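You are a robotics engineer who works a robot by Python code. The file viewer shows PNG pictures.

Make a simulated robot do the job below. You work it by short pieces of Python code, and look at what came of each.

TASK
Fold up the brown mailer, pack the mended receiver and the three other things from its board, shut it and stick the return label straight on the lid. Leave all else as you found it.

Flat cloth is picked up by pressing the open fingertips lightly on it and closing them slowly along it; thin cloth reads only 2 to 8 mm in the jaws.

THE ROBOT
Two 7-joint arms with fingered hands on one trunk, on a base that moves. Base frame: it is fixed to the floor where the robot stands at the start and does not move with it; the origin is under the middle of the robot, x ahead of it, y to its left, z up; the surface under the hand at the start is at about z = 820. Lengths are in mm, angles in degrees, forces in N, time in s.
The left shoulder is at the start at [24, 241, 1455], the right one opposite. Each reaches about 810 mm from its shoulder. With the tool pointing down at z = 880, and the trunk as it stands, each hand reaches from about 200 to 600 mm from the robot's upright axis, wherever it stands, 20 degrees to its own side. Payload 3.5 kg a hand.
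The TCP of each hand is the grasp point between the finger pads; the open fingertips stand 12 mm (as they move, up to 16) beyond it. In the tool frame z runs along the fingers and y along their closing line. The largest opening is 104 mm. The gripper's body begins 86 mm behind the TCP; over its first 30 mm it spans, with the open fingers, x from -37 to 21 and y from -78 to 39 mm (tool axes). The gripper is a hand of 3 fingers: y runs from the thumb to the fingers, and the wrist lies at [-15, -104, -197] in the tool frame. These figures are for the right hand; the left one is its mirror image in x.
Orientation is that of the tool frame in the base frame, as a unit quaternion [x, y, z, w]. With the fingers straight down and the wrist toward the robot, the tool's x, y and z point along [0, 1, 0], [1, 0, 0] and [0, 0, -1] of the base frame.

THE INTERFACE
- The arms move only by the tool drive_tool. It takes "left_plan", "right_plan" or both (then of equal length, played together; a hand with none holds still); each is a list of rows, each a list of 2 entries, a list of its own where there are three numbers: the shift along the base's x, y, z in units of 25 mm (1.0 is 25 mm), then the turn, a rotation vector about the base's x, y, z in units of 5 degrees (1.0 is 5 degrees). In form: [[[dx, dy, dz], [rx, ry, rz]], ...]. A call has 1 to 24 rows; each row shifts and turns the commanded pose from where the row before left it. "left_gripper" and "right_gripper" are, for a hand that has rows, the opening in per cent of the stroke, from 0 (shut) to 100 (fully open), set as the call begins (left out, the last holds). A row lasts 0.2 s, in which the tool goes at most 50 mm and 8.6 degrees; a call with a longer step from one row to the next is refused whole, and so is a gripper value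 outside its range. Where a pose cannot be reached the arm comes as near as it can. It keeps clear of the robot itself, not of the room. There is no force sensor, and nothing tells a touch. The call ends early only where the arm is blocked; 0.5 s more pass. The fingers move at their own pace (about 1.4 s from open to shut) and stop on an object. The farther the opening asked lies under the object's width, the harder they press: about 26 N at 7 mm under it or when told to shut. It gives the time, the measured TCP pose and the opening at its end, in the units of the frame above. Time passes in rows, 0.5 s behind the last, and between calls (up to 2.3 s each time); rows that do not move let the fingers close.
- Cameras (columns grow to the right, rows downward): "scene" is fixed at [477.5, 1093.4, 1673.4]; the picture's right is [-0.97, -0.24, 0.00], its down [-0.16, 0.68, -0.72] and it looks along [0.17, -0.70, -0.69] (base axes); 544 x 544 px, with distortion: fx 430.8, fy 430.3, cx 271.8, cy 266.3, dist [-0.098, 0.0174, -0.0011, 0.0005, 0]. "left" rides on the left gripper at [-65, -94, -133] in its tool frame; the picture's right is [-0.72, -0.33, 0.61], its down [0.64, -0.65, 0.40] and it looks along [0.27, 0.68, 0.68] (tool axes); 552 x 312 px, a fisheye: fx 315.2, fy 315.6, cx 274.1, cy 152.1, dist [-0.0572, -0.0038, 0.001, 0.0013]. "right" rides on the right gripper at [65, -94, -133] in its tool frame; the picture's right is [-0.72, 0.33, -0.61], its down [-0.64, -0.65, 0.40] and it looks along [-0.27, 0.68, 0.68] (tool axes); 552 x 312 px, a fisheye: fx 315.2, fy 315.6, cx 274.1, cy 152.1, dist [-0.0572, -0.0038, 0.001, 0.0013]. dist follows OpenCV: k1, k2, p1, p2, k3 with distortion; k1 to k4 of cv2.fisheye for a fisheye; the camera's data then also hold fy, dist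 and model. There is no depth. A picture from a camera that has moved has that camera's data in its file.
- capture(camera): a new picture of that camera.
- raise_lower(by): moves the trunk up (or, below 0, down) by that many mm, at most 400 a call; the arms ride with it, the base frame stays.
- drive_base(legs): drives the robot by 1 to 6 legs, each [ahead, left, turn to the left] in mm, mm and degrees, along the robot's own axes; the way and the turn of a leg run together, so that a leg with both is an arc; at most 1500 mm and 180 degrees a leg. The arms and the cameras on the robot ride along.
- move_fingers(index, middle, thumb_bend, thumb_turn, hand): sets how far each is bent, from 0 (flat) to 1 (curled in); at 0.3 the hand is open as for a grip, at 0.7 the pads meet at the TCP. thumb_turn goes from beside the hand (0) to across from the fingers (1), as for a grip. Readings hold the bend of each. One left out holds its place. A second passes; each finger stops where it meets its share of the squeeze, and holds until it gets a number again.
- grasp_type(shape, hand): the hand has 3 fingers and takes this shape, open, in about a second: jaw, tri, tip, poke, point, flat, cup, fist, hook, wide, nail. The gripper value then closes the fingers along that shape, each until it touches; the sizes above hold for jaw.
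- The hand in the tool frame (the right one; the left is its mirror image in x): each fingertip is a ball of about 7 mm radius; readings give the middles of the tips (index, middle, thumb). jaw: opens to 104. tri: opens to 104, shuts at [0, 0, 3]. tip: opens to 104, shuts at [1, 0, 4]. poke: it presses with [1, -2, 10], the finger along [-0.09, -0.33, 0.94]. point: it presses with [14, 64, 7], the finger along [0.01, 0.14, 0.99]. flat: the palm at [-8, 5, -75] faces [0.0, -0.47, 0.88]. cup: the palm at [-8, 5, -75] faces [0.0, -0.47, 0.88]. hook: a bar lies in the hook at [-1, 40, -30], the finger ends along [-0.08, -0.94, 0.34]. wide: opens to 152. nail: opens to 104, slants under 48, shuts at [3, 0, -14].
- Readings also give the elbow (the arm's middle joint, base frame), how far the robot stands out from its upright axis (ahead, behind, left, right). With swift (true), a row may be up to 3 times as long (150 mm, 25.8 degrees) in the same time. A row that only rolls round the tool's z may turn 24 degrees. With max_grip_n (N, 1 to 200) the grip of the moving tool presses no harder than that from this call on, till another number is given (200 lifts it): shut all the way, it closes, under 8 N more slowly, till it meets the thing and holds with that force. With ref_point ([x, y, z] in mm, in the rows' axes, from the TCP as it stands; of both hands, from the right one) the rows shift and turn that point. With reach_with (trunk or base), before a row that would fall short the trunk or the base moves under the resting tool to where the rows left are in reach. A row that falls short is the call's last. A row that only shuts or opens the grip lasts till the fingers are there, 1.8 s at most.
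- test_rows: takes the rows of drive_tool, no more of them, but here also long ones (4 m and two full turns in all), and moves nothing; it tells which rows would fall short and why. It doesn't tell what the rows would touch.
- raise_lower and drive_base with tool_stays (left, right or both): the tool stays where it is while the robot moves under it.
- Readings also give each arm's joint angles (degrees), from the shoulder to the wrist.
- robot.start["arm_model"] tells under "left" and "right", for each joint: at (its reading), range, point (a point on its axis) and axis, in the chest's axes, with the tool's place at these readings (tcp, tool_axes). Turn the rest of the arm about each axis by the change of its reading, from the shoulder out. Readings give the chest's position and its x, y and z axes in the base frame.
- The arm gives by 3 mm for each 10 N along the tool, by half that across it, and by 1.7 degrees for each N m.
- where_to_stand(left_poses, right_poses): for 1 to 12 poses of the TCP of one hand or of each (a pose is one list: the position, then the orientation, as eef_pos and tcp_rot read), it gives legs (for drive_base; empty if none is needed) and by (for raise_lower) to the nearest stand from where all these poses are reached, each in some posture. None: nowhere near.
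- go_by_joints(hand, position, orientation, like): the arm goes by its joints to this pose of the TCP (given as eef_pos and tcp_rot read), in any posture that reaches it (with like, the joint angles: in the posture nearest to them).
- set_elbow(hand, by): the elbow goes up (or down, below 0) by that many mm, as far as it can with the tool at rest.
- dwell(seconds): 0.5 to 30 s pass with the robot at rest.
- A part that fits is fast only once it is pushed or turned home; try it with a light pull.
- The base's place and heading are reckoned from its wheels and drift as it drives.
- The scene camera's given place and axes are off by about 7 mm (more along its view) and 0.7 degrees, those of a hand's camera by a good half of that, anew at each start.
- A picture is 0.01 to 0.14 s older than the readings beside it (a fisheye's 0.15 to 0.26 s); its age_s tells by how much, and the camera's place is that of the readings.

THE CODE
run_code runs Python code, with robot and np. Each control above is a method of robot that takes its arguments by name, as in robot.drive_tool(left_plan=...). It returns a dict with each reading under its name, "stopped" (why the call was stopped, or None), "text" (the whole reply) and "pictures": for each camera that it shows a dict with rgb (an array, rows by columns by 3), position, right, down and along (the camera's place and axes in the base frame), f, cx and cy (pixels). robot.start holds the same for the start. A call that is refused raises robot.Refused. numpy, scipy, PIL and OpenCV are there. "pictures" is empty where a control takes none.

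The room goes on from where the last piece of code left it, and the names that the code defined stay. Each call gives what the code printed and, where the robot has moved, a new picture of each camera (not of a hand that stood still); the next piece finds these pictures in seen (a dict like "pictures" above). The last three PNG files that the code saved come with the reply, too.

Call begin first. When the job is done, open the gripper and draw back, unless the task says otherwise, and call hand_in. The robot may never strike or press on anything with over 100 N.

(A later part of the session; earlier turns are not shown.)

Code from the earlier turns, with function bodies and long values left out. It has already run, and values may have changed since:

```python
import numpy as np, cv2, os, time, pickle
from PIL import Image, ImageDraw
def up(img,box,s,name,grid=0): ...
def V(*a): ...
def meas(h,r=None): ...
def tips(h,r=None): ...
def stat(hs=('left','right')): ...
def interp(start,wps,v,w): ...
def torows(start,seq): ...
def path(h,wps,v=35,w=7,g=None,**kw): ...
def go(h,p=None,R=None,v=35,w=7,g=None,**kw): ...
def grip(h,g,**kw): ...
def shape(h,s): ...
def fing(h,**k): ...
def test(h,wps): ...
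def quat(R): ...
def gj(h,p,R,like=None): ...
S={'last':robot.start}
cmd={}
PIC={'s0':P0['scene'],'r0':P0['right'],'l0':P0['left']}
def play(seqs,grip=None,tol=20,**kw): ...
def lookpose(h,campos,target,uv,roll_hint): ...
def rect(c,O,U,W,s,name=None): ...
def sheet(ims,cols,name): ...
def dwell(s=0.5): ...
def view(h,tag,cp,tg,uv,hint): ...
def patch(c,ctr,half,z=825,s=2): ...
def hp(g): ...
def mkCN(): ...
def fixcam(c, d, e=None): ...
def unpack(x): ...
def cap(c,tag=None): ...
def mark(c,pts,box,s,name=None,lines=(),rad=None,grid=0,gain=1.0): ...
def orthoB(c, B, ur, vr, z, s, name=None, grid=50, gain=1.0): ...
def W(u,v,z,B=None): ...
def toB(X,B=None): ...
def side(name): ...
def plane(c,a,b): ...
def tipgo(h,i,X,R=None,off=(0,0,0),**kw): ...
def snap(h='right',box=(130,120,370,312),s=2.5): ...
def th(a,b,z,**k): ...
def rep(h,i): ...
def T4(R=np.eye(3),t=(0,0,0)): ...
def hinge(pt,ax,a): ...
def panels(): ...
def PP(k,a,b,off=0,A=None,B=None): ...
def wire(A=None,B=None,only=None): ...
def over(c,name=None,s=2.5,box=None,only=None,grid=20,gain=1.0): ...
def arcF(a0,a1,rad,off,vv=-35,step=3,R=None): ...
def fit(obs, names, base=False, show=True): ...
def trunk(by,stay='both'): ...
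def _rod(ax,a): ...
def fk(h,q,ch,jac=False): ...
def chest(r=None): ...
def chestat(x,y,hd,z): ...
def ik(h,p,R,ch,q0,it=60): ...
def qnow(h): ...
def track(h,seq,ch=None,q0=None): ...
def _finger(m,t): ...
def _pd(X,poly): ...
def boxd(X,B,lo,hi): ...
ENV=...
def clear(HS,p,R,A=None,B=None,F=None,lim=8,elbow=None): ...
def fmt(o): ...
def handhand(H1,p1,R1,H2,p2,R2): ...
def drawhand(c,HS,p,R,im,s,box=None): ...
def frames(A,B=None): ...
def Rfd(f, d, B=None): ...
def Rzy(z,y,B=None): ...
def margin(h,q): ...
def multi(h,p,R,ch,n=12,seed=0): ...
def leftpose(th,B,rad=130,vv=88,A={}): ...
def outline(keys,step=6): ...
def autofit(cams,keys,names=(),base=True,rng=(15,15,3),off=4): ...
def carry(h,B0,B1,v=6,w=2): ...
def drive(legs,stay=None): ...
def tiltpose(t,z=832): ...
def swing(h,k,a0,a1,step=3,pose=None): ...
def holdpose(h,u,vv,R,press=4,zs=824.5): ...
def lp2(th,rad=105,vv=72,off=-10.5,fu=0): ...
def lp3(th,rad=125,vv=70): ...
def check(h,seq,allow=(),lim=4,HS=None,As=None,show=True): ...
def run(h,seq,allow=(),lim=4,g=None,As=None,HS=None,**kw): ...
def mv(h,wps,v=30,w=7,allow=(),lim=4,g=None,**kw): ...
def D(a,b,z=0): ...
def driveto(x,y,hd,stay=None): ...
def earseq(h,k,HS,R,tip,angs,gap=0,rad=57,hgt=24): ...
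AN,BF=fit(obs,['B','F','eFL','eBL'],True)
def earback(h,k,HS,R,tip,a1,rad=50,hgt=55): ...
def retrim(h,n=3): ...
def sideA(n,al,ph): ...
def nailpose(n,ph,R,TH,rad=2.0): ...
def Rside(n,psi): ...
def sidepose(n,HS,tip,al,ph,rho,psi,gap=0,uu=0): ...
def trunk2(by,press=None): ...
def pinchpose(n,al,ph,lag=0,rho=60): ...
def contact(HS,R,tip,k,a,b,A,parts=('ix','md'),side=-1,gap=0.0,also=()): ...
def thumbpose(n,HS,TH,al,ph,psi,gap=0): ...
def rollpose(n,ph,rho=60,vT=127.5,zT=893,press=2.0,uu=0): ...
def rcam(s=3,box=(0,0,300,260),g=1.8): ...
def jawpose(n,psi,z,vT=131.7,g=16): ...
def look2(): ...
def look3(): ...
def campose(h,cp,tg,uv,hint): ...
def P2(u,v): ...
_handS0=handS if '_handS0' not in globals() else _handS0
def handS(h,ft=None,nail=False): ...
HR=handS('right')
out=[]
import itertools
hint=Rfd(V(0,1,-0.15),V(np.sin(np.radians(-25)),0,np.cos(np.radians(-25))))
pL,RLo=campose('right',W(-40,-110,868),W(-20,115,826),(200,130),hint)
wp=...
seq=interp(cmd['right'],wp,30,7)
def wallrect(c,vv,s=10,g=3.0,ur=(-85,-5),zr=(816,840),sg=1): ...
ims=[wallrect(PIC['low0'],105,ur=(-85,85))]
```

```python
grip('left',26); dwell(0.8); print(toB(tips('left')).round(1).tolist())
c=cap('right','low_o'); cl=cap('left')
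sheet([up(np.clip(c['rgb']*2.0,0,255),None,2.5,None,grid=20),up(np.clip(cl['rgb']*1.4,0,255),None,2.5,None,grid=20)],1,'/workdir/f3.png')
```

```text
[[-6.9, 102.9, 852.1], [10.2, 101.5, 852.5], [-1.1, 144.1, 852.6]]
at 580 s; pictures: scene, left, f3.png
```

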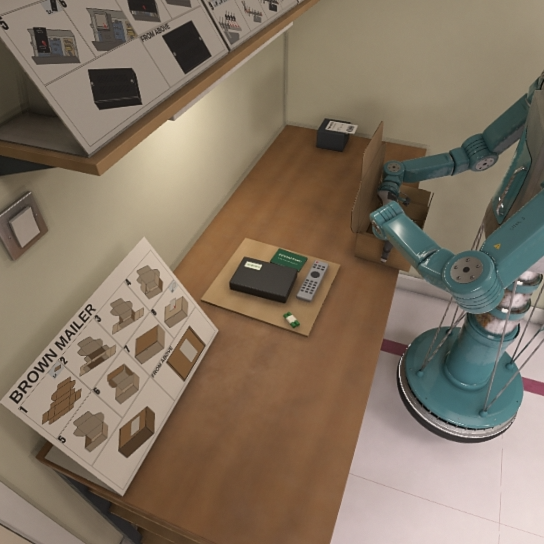

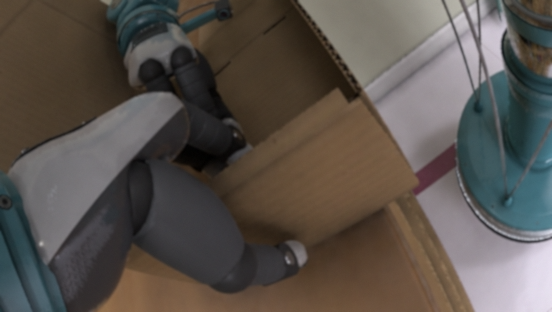

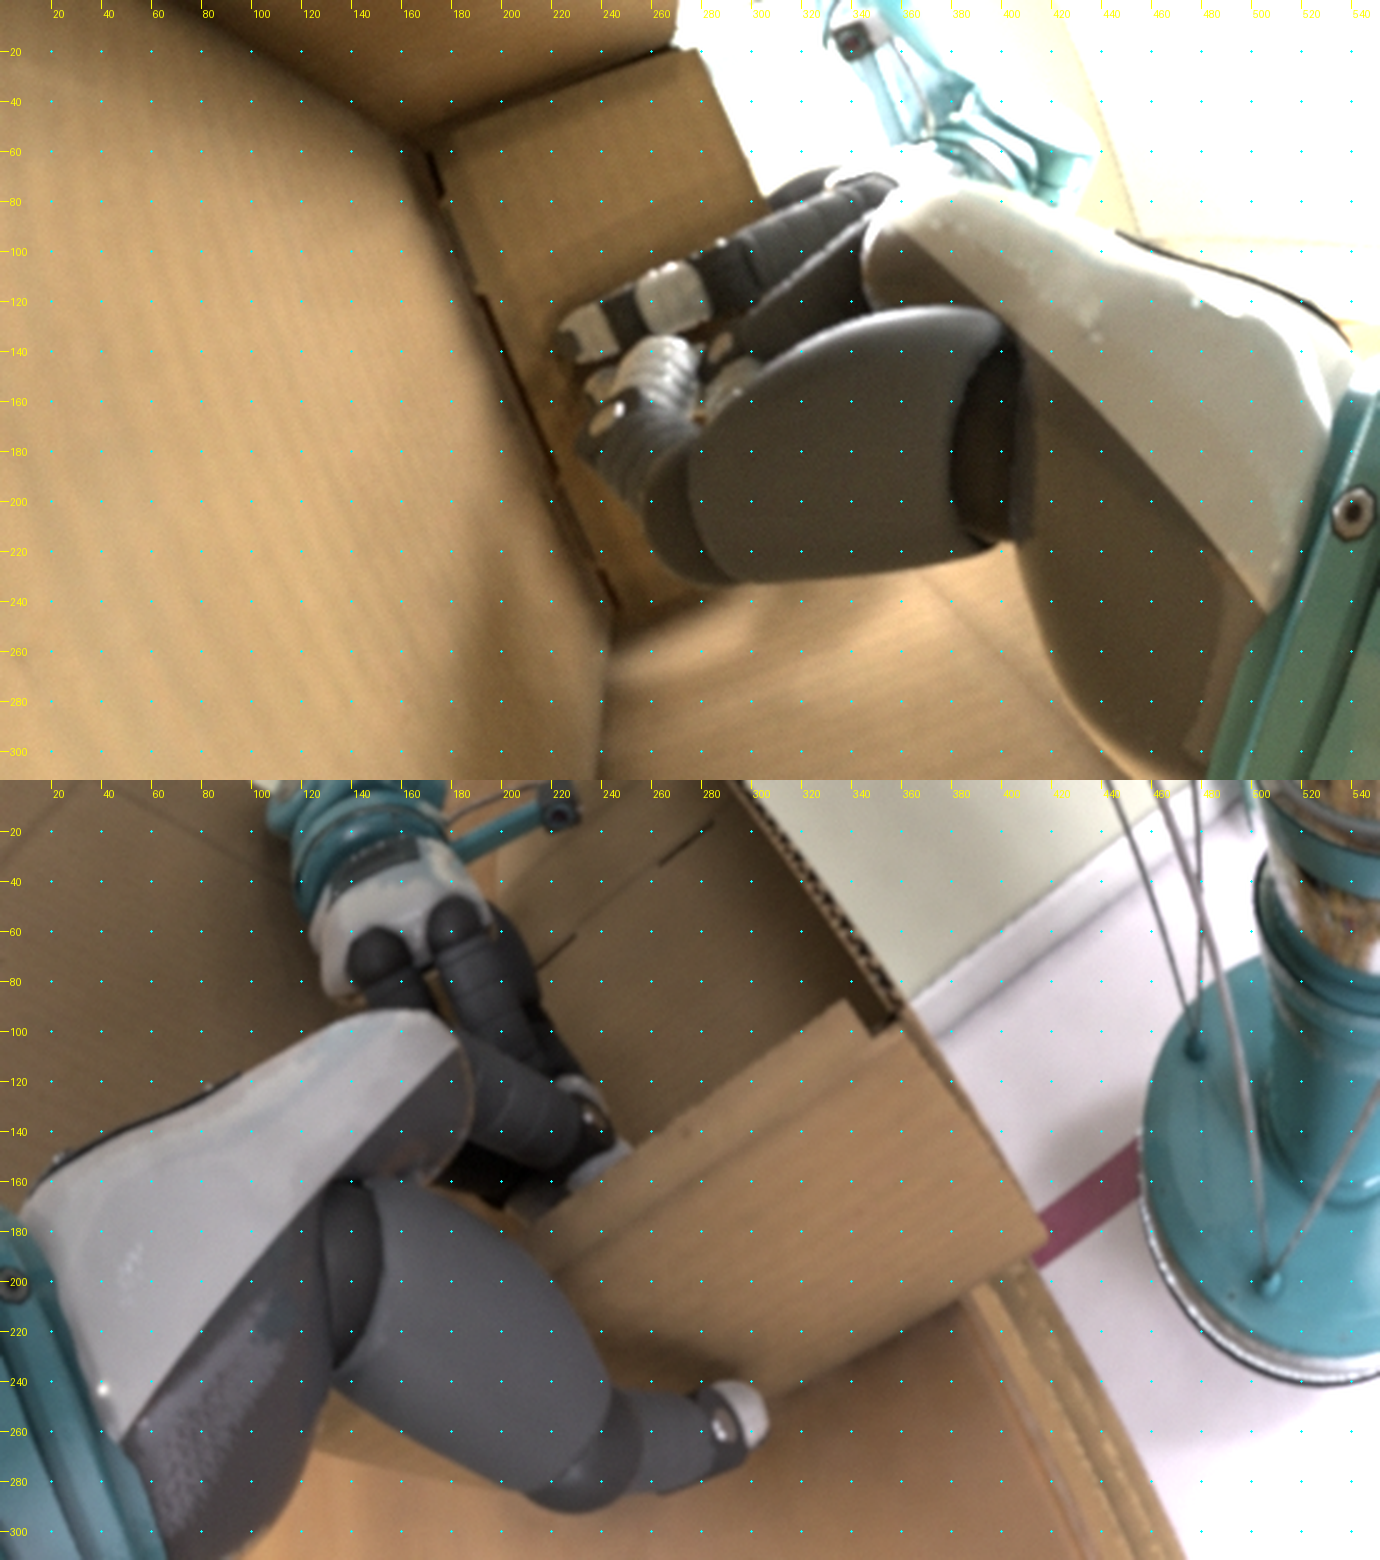

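```python
a=up(np.clip(PIC['l_a']['rgb']*1.8,0,255),(320,45,390,115),12,None,grid=10)
b=up(np.clip(cl['rgb']*1.8,0,255),(320,68,390,138),12,None,grid=10)
sheet([a,b],2,'/workdir/g1.png')
import time
```

```text
at 580 s; pictures: g1.png
```

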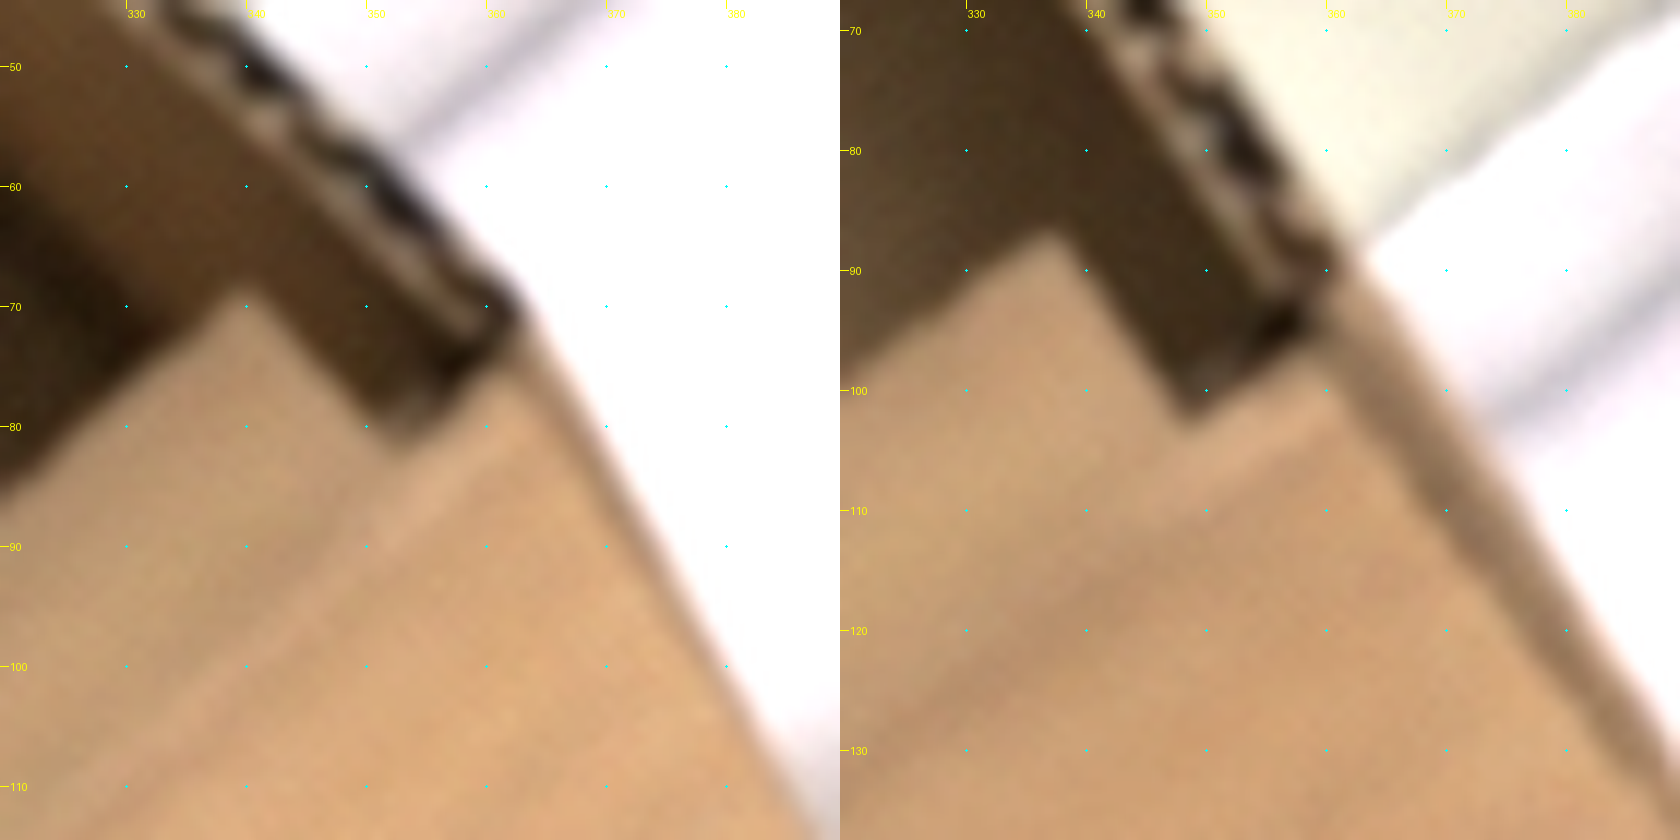

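View /workdir/g1.png

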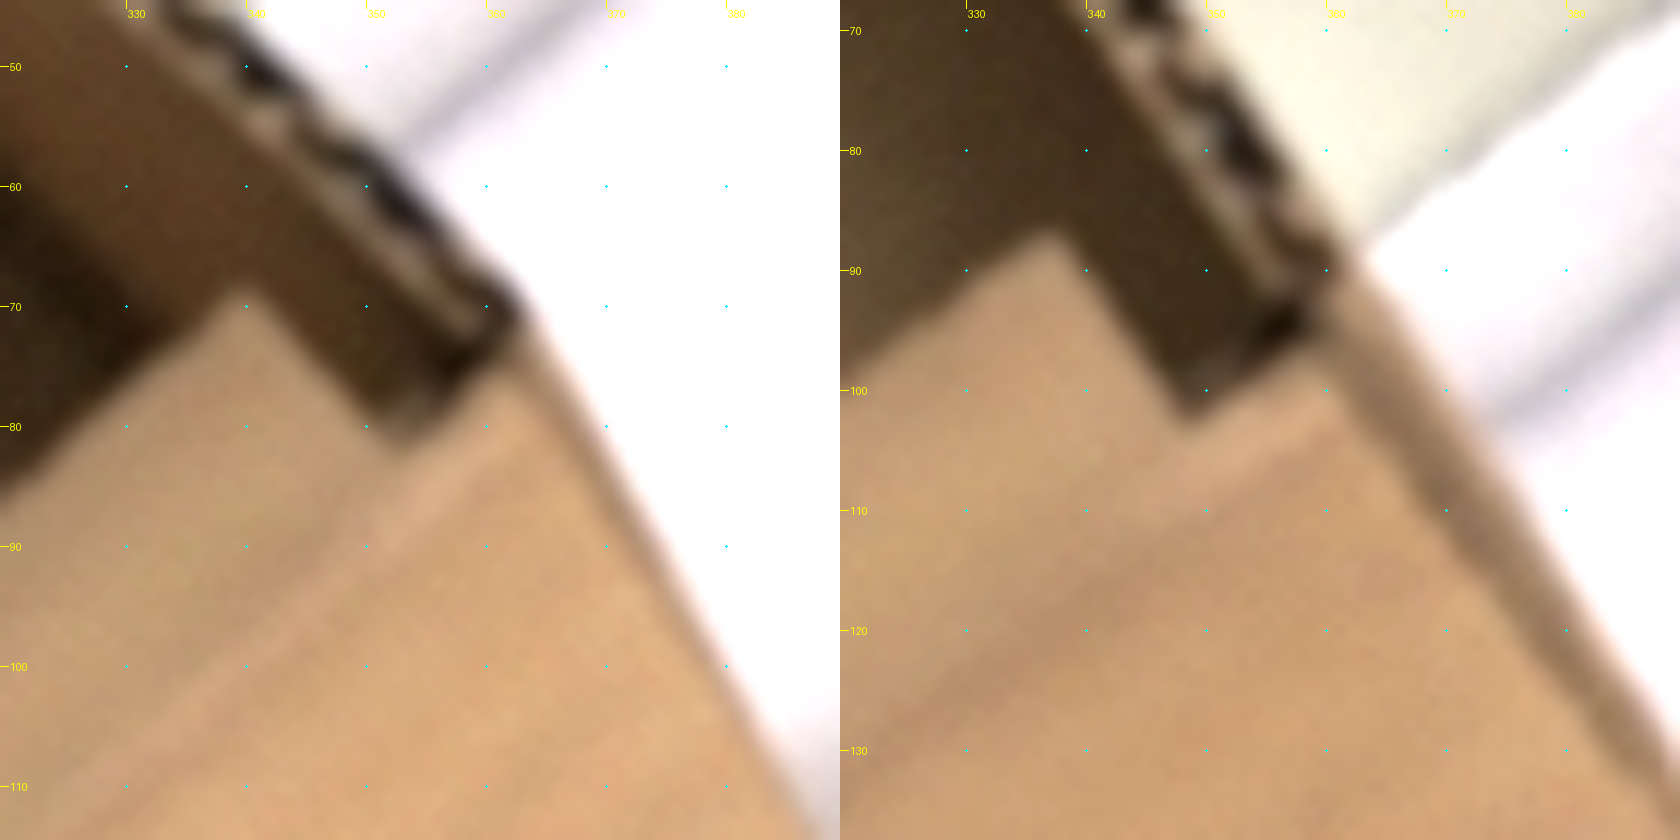

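```python
obs=[(cl,(418,184.5),'oL',-81,123.5),(cl,(263,33.5),'base',-26,-117.5),(cl,(285,17),'base',-59,-117.5),(cl,(230,62),'base',26,-117.5),(cl,(312,245),'base',(-60,125),(0,125))]
A,B=fit(obs,[],base=True)
BF=B.copy()
print(fmt(clear(handS('right'),*meas('right'),lim=20,elbow=np.array(S['last']['right_elbow']))))
sheet([over(cl,None,2.5,gain=1.4),over(PIC['low_o'],None,2.5,gain=2)],1,'/workdir/g2.png'); print(toB(tips('left')))
```

```text
{} [369.7  49.  -10.8] res [0.7 0.3 1.4 1.1 1.2]
wrist/dR:-26 wrist/eBR:-13 arm/dR:-10 wrist/lid:-4 wrist/B:-3 arm/eBR:3 arm/lid:12 arm/B:13
[[ -7.7  93.9 852.1]
 [  9.4  95.1 852.5]
 [ -8.2 135.5 852.6]]
at 580 s; pictures: g2.png
```

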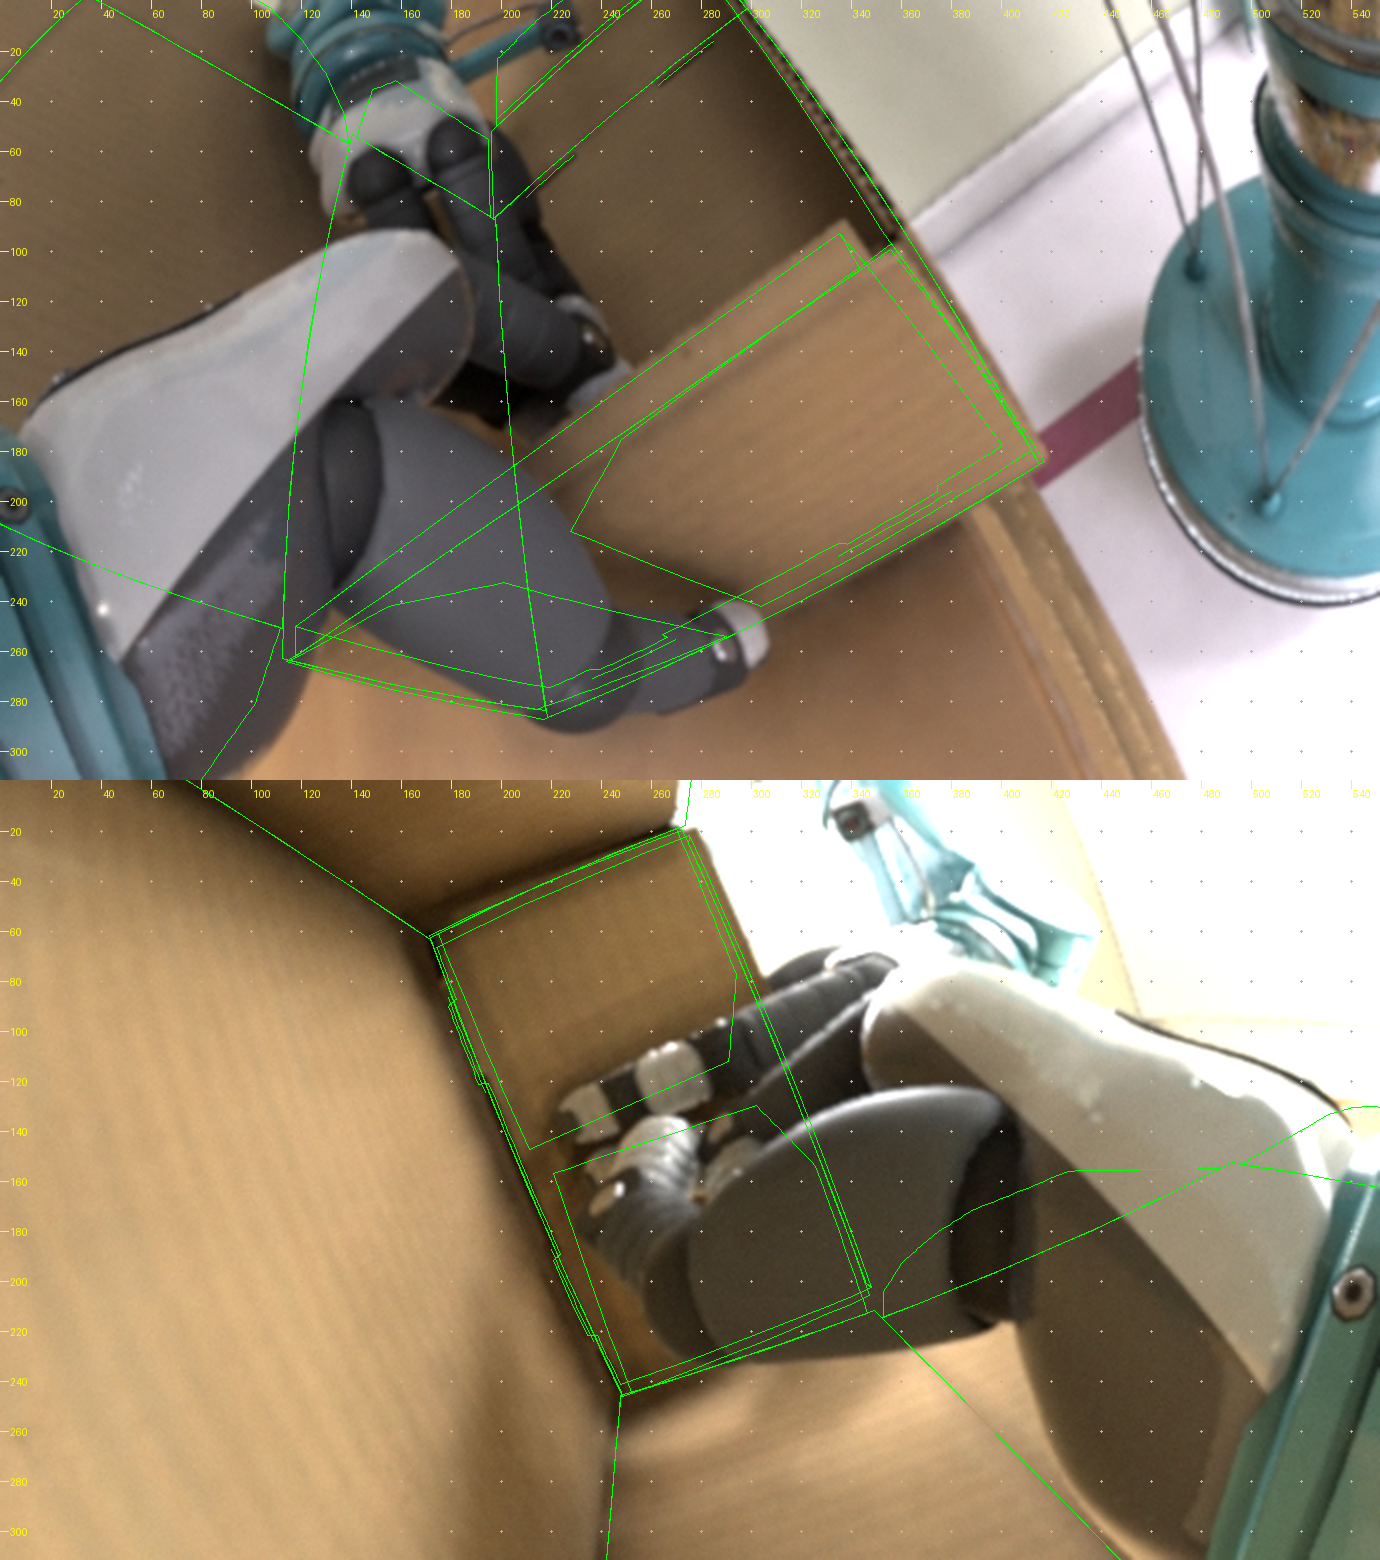

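```python
hint=Rfd(V(0,1,-0.15),V(np.sin(np.radians(-25)),0,np.cos(np.radians(-25))))
pL,RLo=campose('right',W(-44,-125,868),W(-25,115,826),(200,130),hint)
seq=interp(cmd['right'],[(pL,RLo)],10,3); print(fmt(clear(HR,pL,RLo,lim=20)))
play({'right':seq}); stat('right')
go('left',W(0,118.5,856),Rside('L',0),v=4,w=3); print(toB(tips('left')).round(1).tolist())
ims=[]
for F_ in (3,6,12):
    grip('left',0,max_grip_n=F_); dwell(1.5); t=toB(tips('left')); print(F_,'closed',S['last']['left_grip_width'],t.round(1).tolist())
    ims.append(wallrect(cap('right'),113,ur=(-85,85),s=8))
    grip('left',24); dwell(0.6); t=toB(tips('left')); print(F_,'open',t.round(1).tolist())
    ims.append(wallrect(cap('right'),113,ur=(-85,85),s=8))
sheet(ims,1,'/workdir/g3.png')
```

```text
cam/eFR:11 cam/F:14 wrist/dR:16
right p [401.9  79.6 852.6] err [ 2.1  1.1 -1.2] a 0.4 w 0.0 fist q [20, 13, -36, 79, 96, -52, -112] elb [94, -220, 993]
[[-5.4, 96.8, 851.5], [11.3, 96.5, 851.2], [-0.2, 139.4, 852.4]]
3 closed 18.0 [[-5.4, 104.7, 852.0], [11.3, 104.6, 851.3], [0.6, 136.0, 852.8]]
3 open [[-5.6, 100.6, 853.5], [11.1, 100.6, 851.6], [0.5, 136.5, 853.3]]
6 closed 8.4 [[-6.0, 108.5, 852.0], [11.3, 107.7, 852.0], [0.9, 130.1, 851.7]]
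6 open [[-5.9, 97.1, 851.9], [12.0, 98.4, 852.3], [1.5, 137.6, 853.6]]
12 closed 12.9 [[-5.7, 106.7, 852.5], [10.4, 105.0, 851.9], [0.3, 126.4, 855.0]]
12 open [[-5.7, 98.6, 851.8], [11.1, 97.9, 851.4], [-0.5, 137.9, 853.6]]
at 595 s; pictures: scene, right, left, g3.png
```

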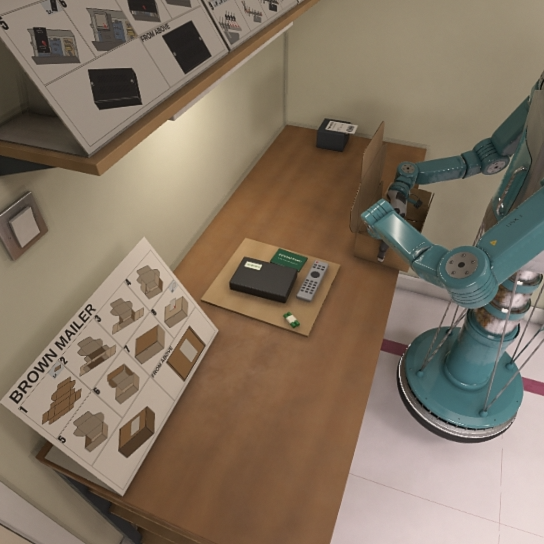

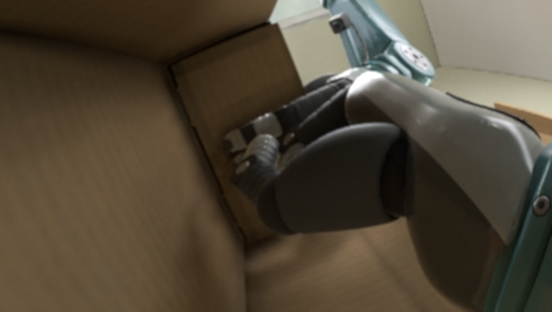

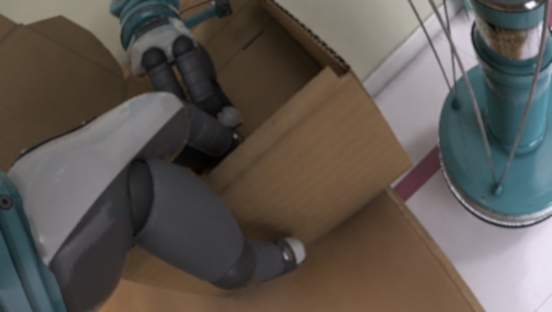

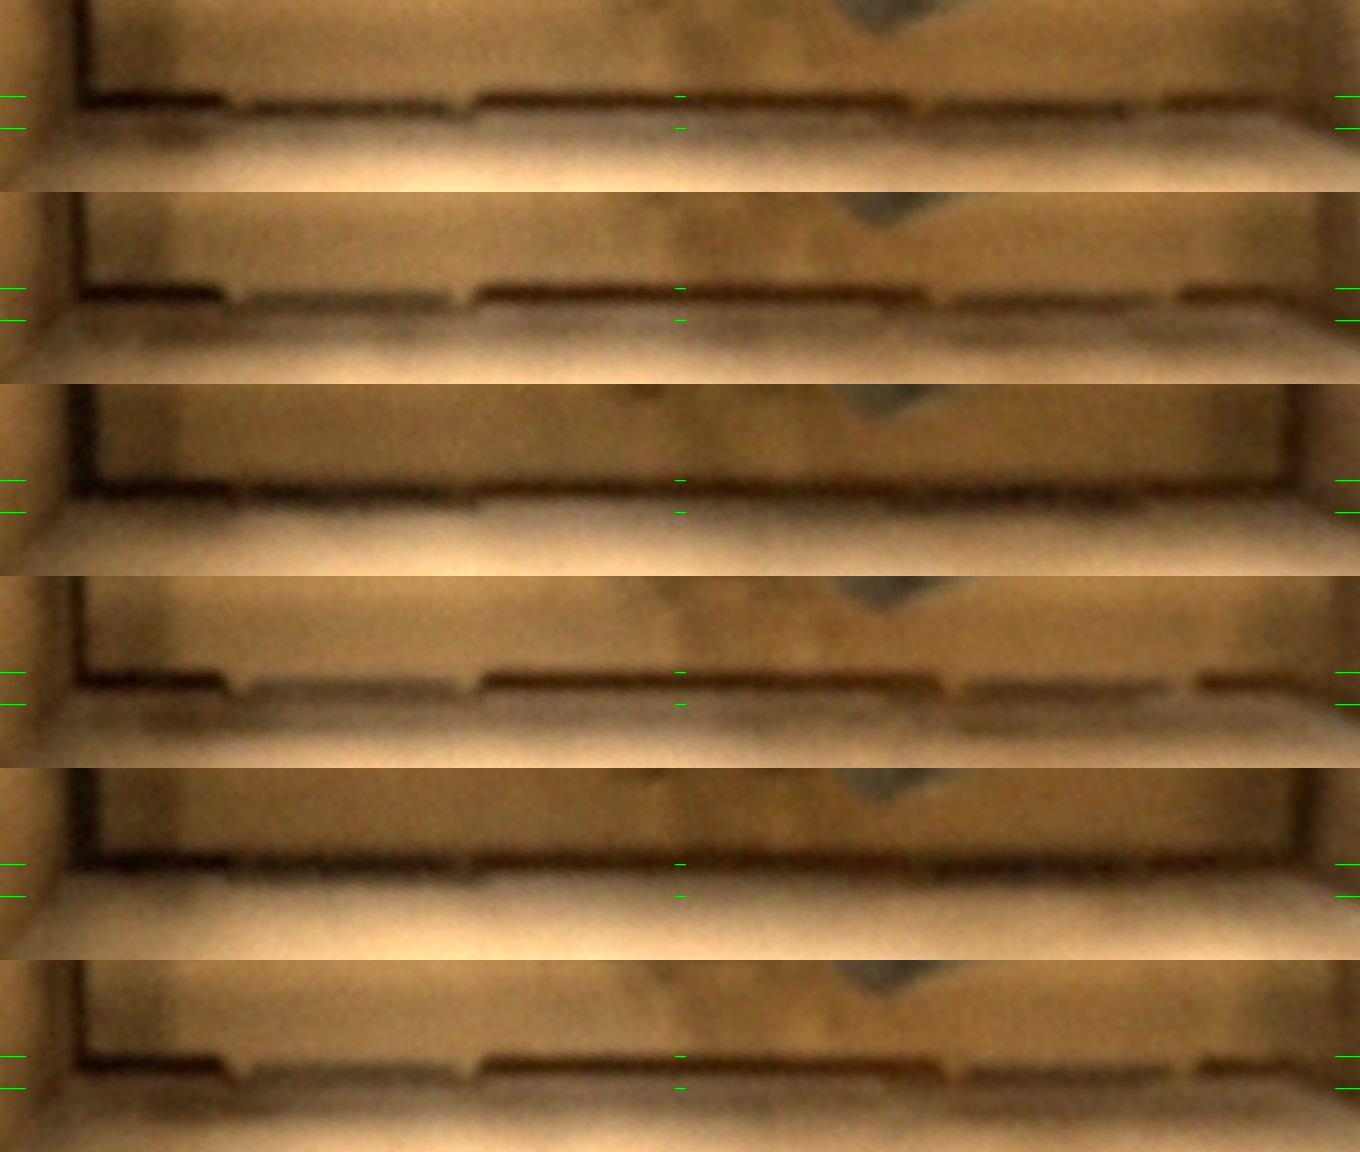

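```python
acc=np.mean([np.asarray(cap('scene')['rgb'],float) for i in range(4)],0)
im=up(acc,(0,230,230,500),6,None).rotate(-48,expand=True,resample=Image.BICUBIC); im=im.crop((250,450,2000,1700)); im.save('/workdir/h1.png'); print(im.size)
```

```text
(1750, 1250)
at 595 s; pictures: h1.png
```

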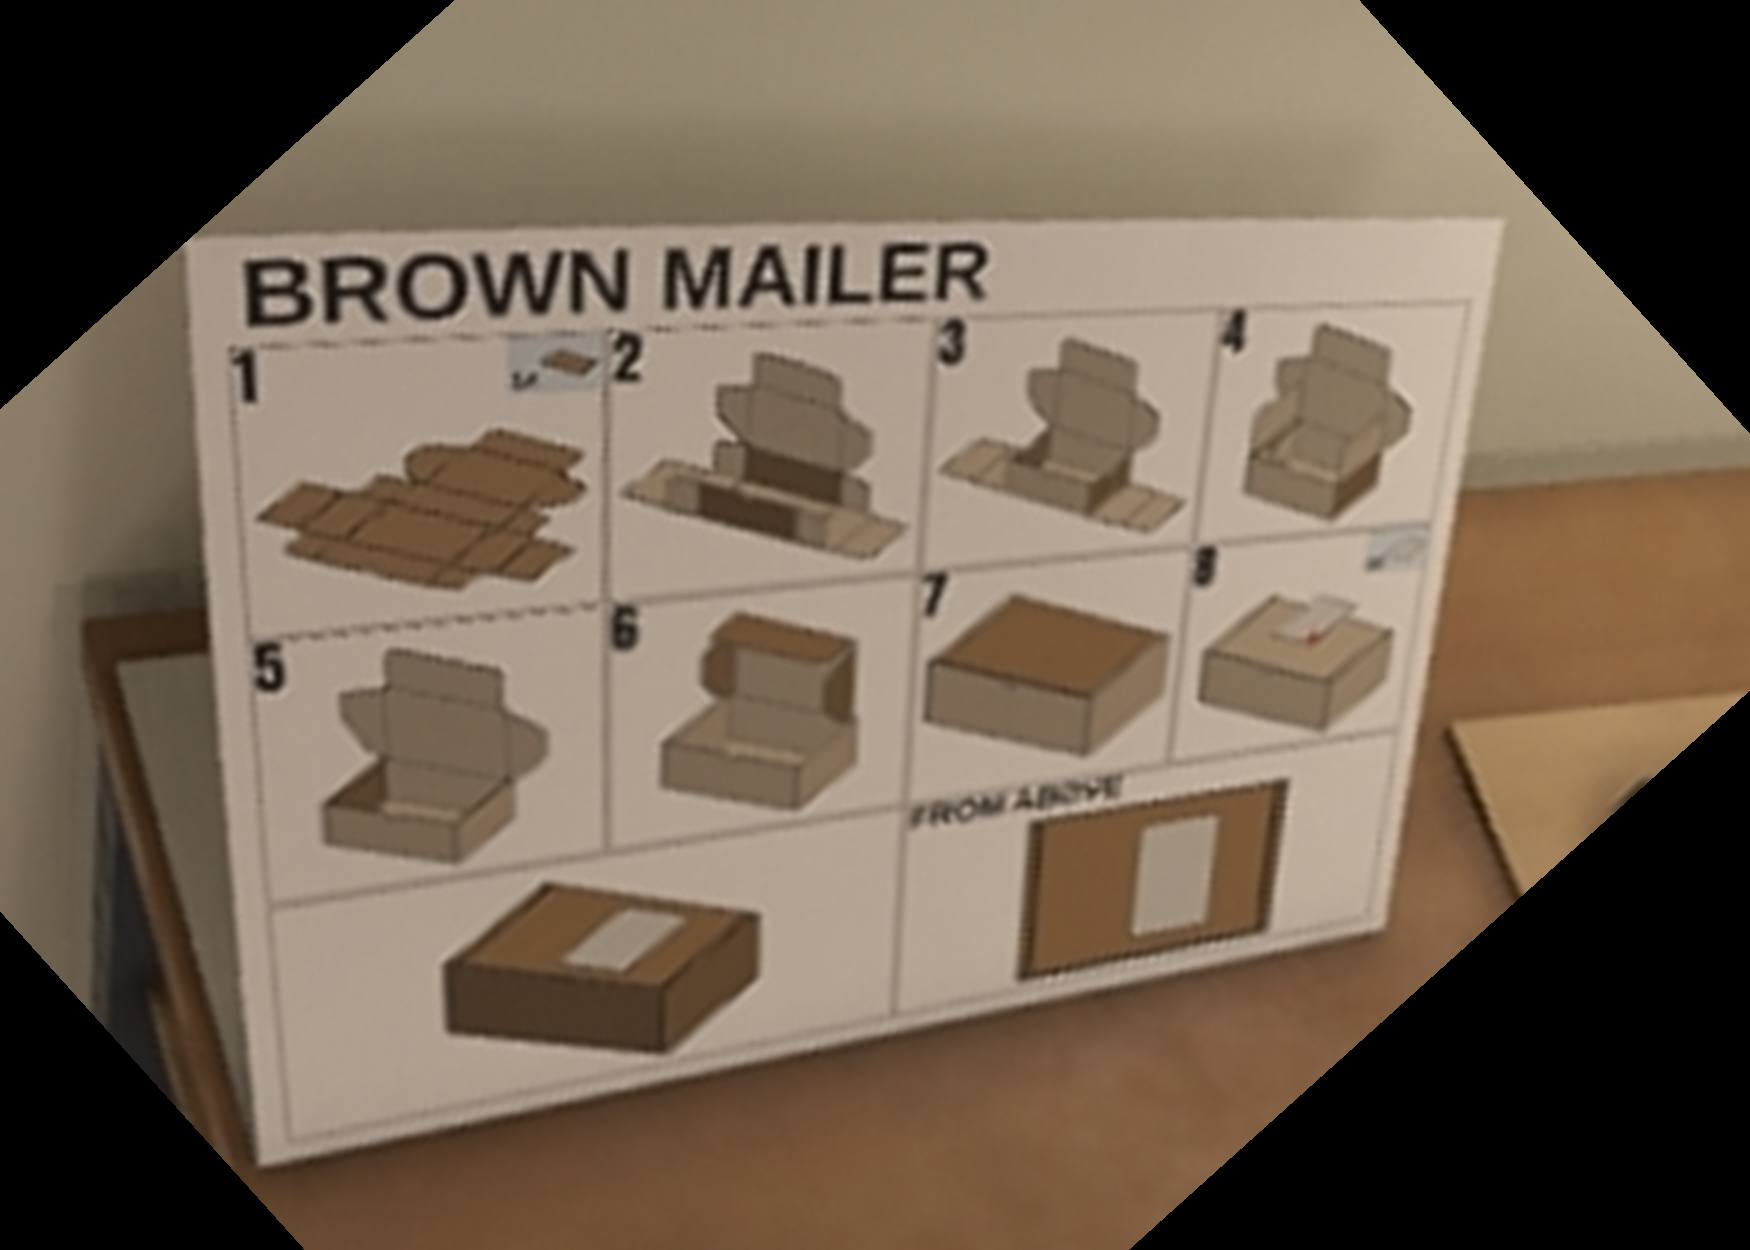

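View /workdir/h1.png

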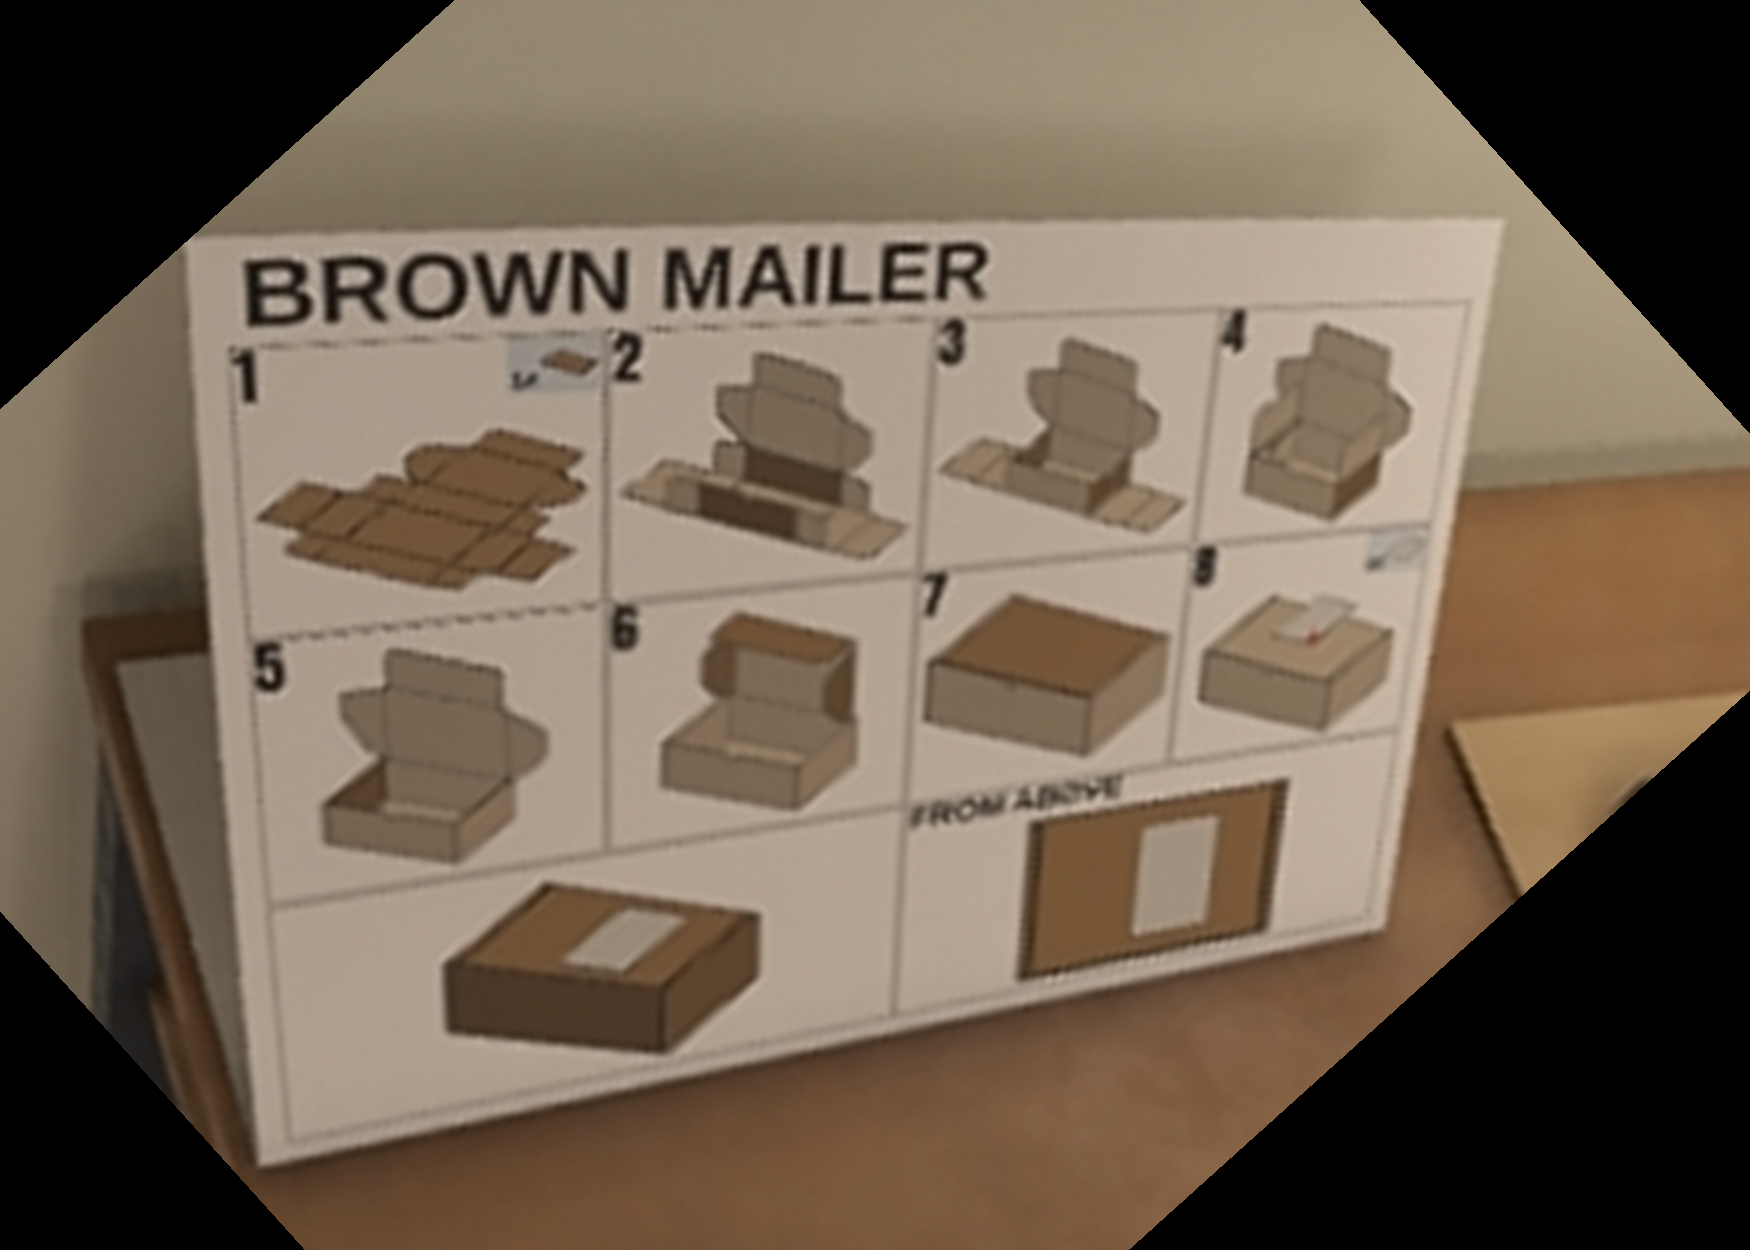

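```python
c=cap('right'); cl=cap('left')
ims=[wallrect(c,113,ur=(-85,85),s=8)]
path('left',[(W(0,117,848),Rside('L',10))],v=4,w=3); print(toB(tips('left')).round(1).tolist(),meas('left')[0]-cmd['left'][0])
dwell(0.5); ims.append(wallrect(cap('right'),113,ur=(-85,85),s=8))
z0=None
for z in (844,841,838,835,832,829,826):
    go('left',W(0,117,z),v=3); e=meas('left')[0]-cmd['left'][0]; t=toB(tips('left')); print(z,'err',e,t.round(1).tolist())
    if e[2]>3: dwell(0.5); ims.append(wallrect(cap('right'),113,ur=(-85,85),s=8))
    if e[2]>8.5 or t[:2,2].min()<832 : break
sheet(ims,1,'/workdir/h2.png')
```

```text
[[-4.3, 96.6, 848.3], [14.2, 95.3, 849.2], [0.9, 135.6, 843.2]] [ 1.4 -1.1  1. ]
844 err [-0.1 -1.1  1.1] [[-5.8, 96.3, 844.4], [11.3, 95.0, 844.8], [-0.6, 135.3, 839.3]]
841 err [0.5 0.1 1.2] [[-5.4, 97.6, 841.5], [11.7, 96.2, 841.9], [-0.2, 136.6, 836.4]]
838 err [-0.3 -1.   0.1] [[-6.0, 96.4, 837.4], [11.1, 95.0, 837.8], [-0.8, 135.4, 832.3]]
835 err [-0.6 -0.7  2.3] [[-6.3, 96.6, 836.6], [10.8, 95.3, 837.0], [-1.1, 135.6, 831.5]]
832 err [-1.4  0.   3.7] [[-7.3, 97.2, 834.9], [9.8, 95.8, 835.3], [-2.0, 136.2, 830.0]]
829 err [1.5 0.7 6.2] [[-4.5, 98.4, 834.4], [12.6, 97.0, 834.7], [0.7, 137.4, 829.6]]
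826 err [1.7 1.  9.2] [[-4.4, 98.7, 834.3], [12.7, 97.4, 834.7], [1.6, 137.1, 829.1]]
at 602 s; pictures: scene, left, h2.png
```

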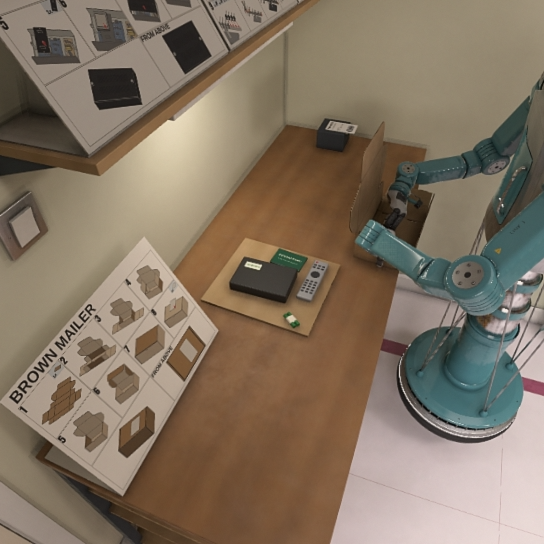

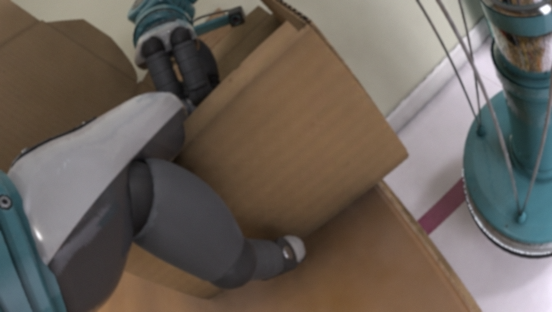

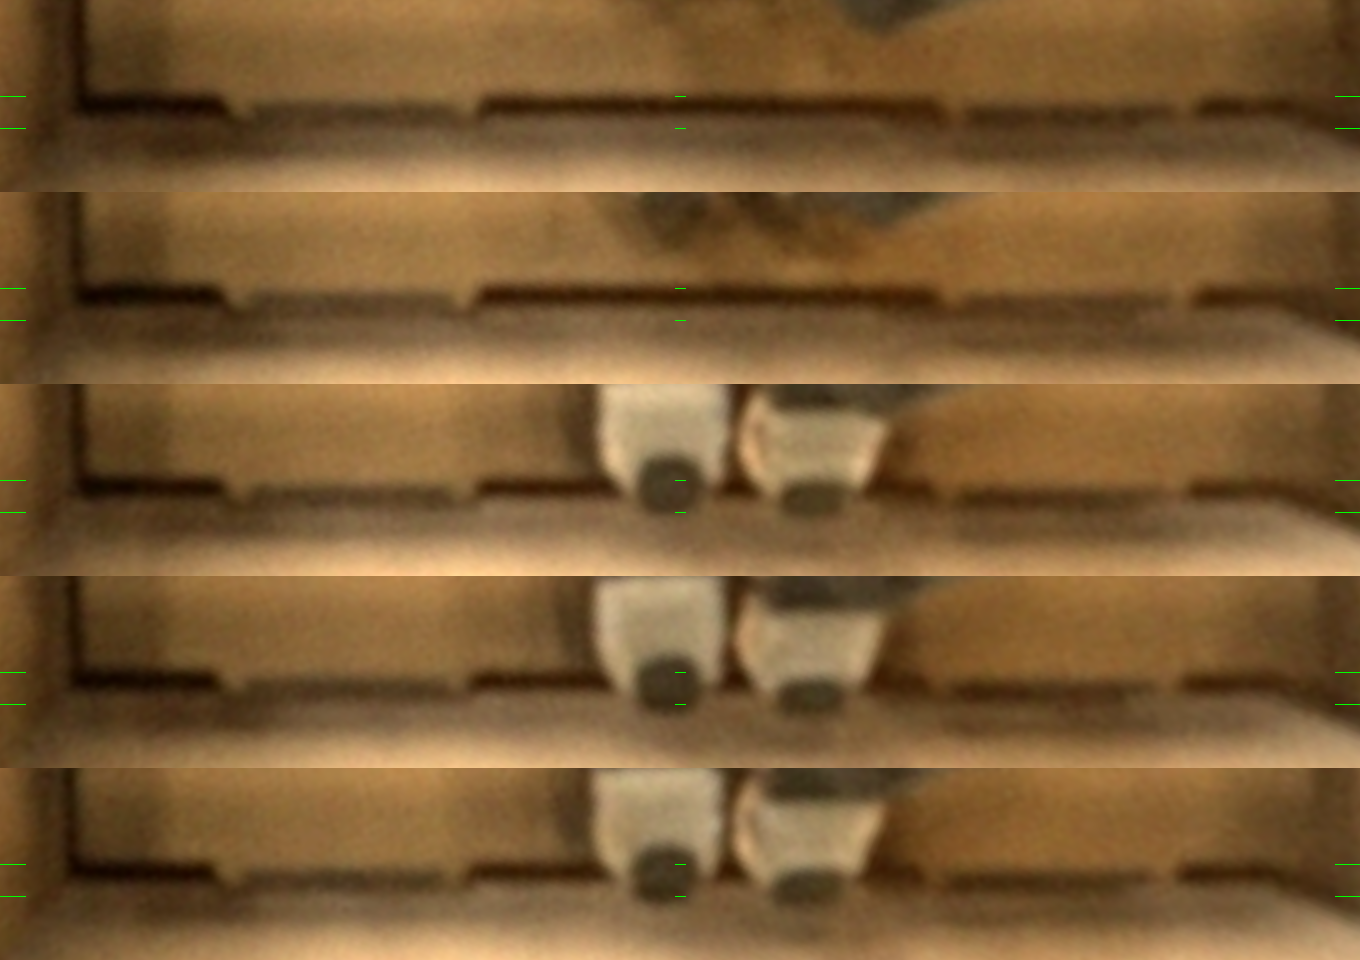

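```python
print(S['last']['left_bend'])
fing('left',thumb_turn=0.75); print('thumb',toB(tips('left')).round(1).tolist(),meas('left')[0]-cmd['left'][0])
ims=[wallrect(cap('right'),113,ur=(-85,85),s=8)]
for b in (0.64,0.67,0.70,0.66,0.58):
    fing('left',index=b,middle=b); dwell(0.5)
    print(b,S['last']['left_bend'],toB(tips('left')).round(1).tolist(),'err',meas('left')[0]-cmd['left'][0])
    ims.append(wallrect(cap('right'),113,ur=(-85,85),s=8))
sheet(ims,1,'/workdir/h3.png')
```

```text
[0.6, 0.6, 0.6, 1.0]
thumb [[-1.3, 97.8, 834.6], [15.8, 96.4, 835.1], [1.5, 135.5, 829.4]] [ 4.6 -0.5  9.6]
0.64 [0.63, 0.63, 0.62, 0.99] [[-0.1, 103.1, 832.8], [16.6, 102.6, 834.1], [2.9, 135.3, 828.8]] err [6.2 0.3 8.7]
0.67 [0.66, 0.65, 0.6, 0.98] [[-1.6, 106.4, 832.1], [16.1, 103.7, 832.1], [-1.3, 135.4, 829.0]] err [ 4.6 -0.4  8.1]
0.7 [0.7, 0.7, 0.6, 0.98] [[-1.5, 111.4, 831.1], [16.1, 109.6, 831.5], [-1.5, 135.2, 828.8]] err [ 4.4 -0.6  8. ]
0.66 [0.68, 0.66, 0.6, 0.96] [[-2.2, 107.7, 829.8], [15.7, 105.0, 833.6], [-3.9, 136.1, 828.6]] err [ 4.5 -0.5  7.9]
0.58 [0.57, 0.57, 0.6, 0.93] [[-2.9, 94.4, 832.6], [15.3, 93.7, 833.3], [-8.9, 135.2, 829.0]] err [ 4.6 -0.2  7.8]
at 611 s; pictures: scene, left, h3.png
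```

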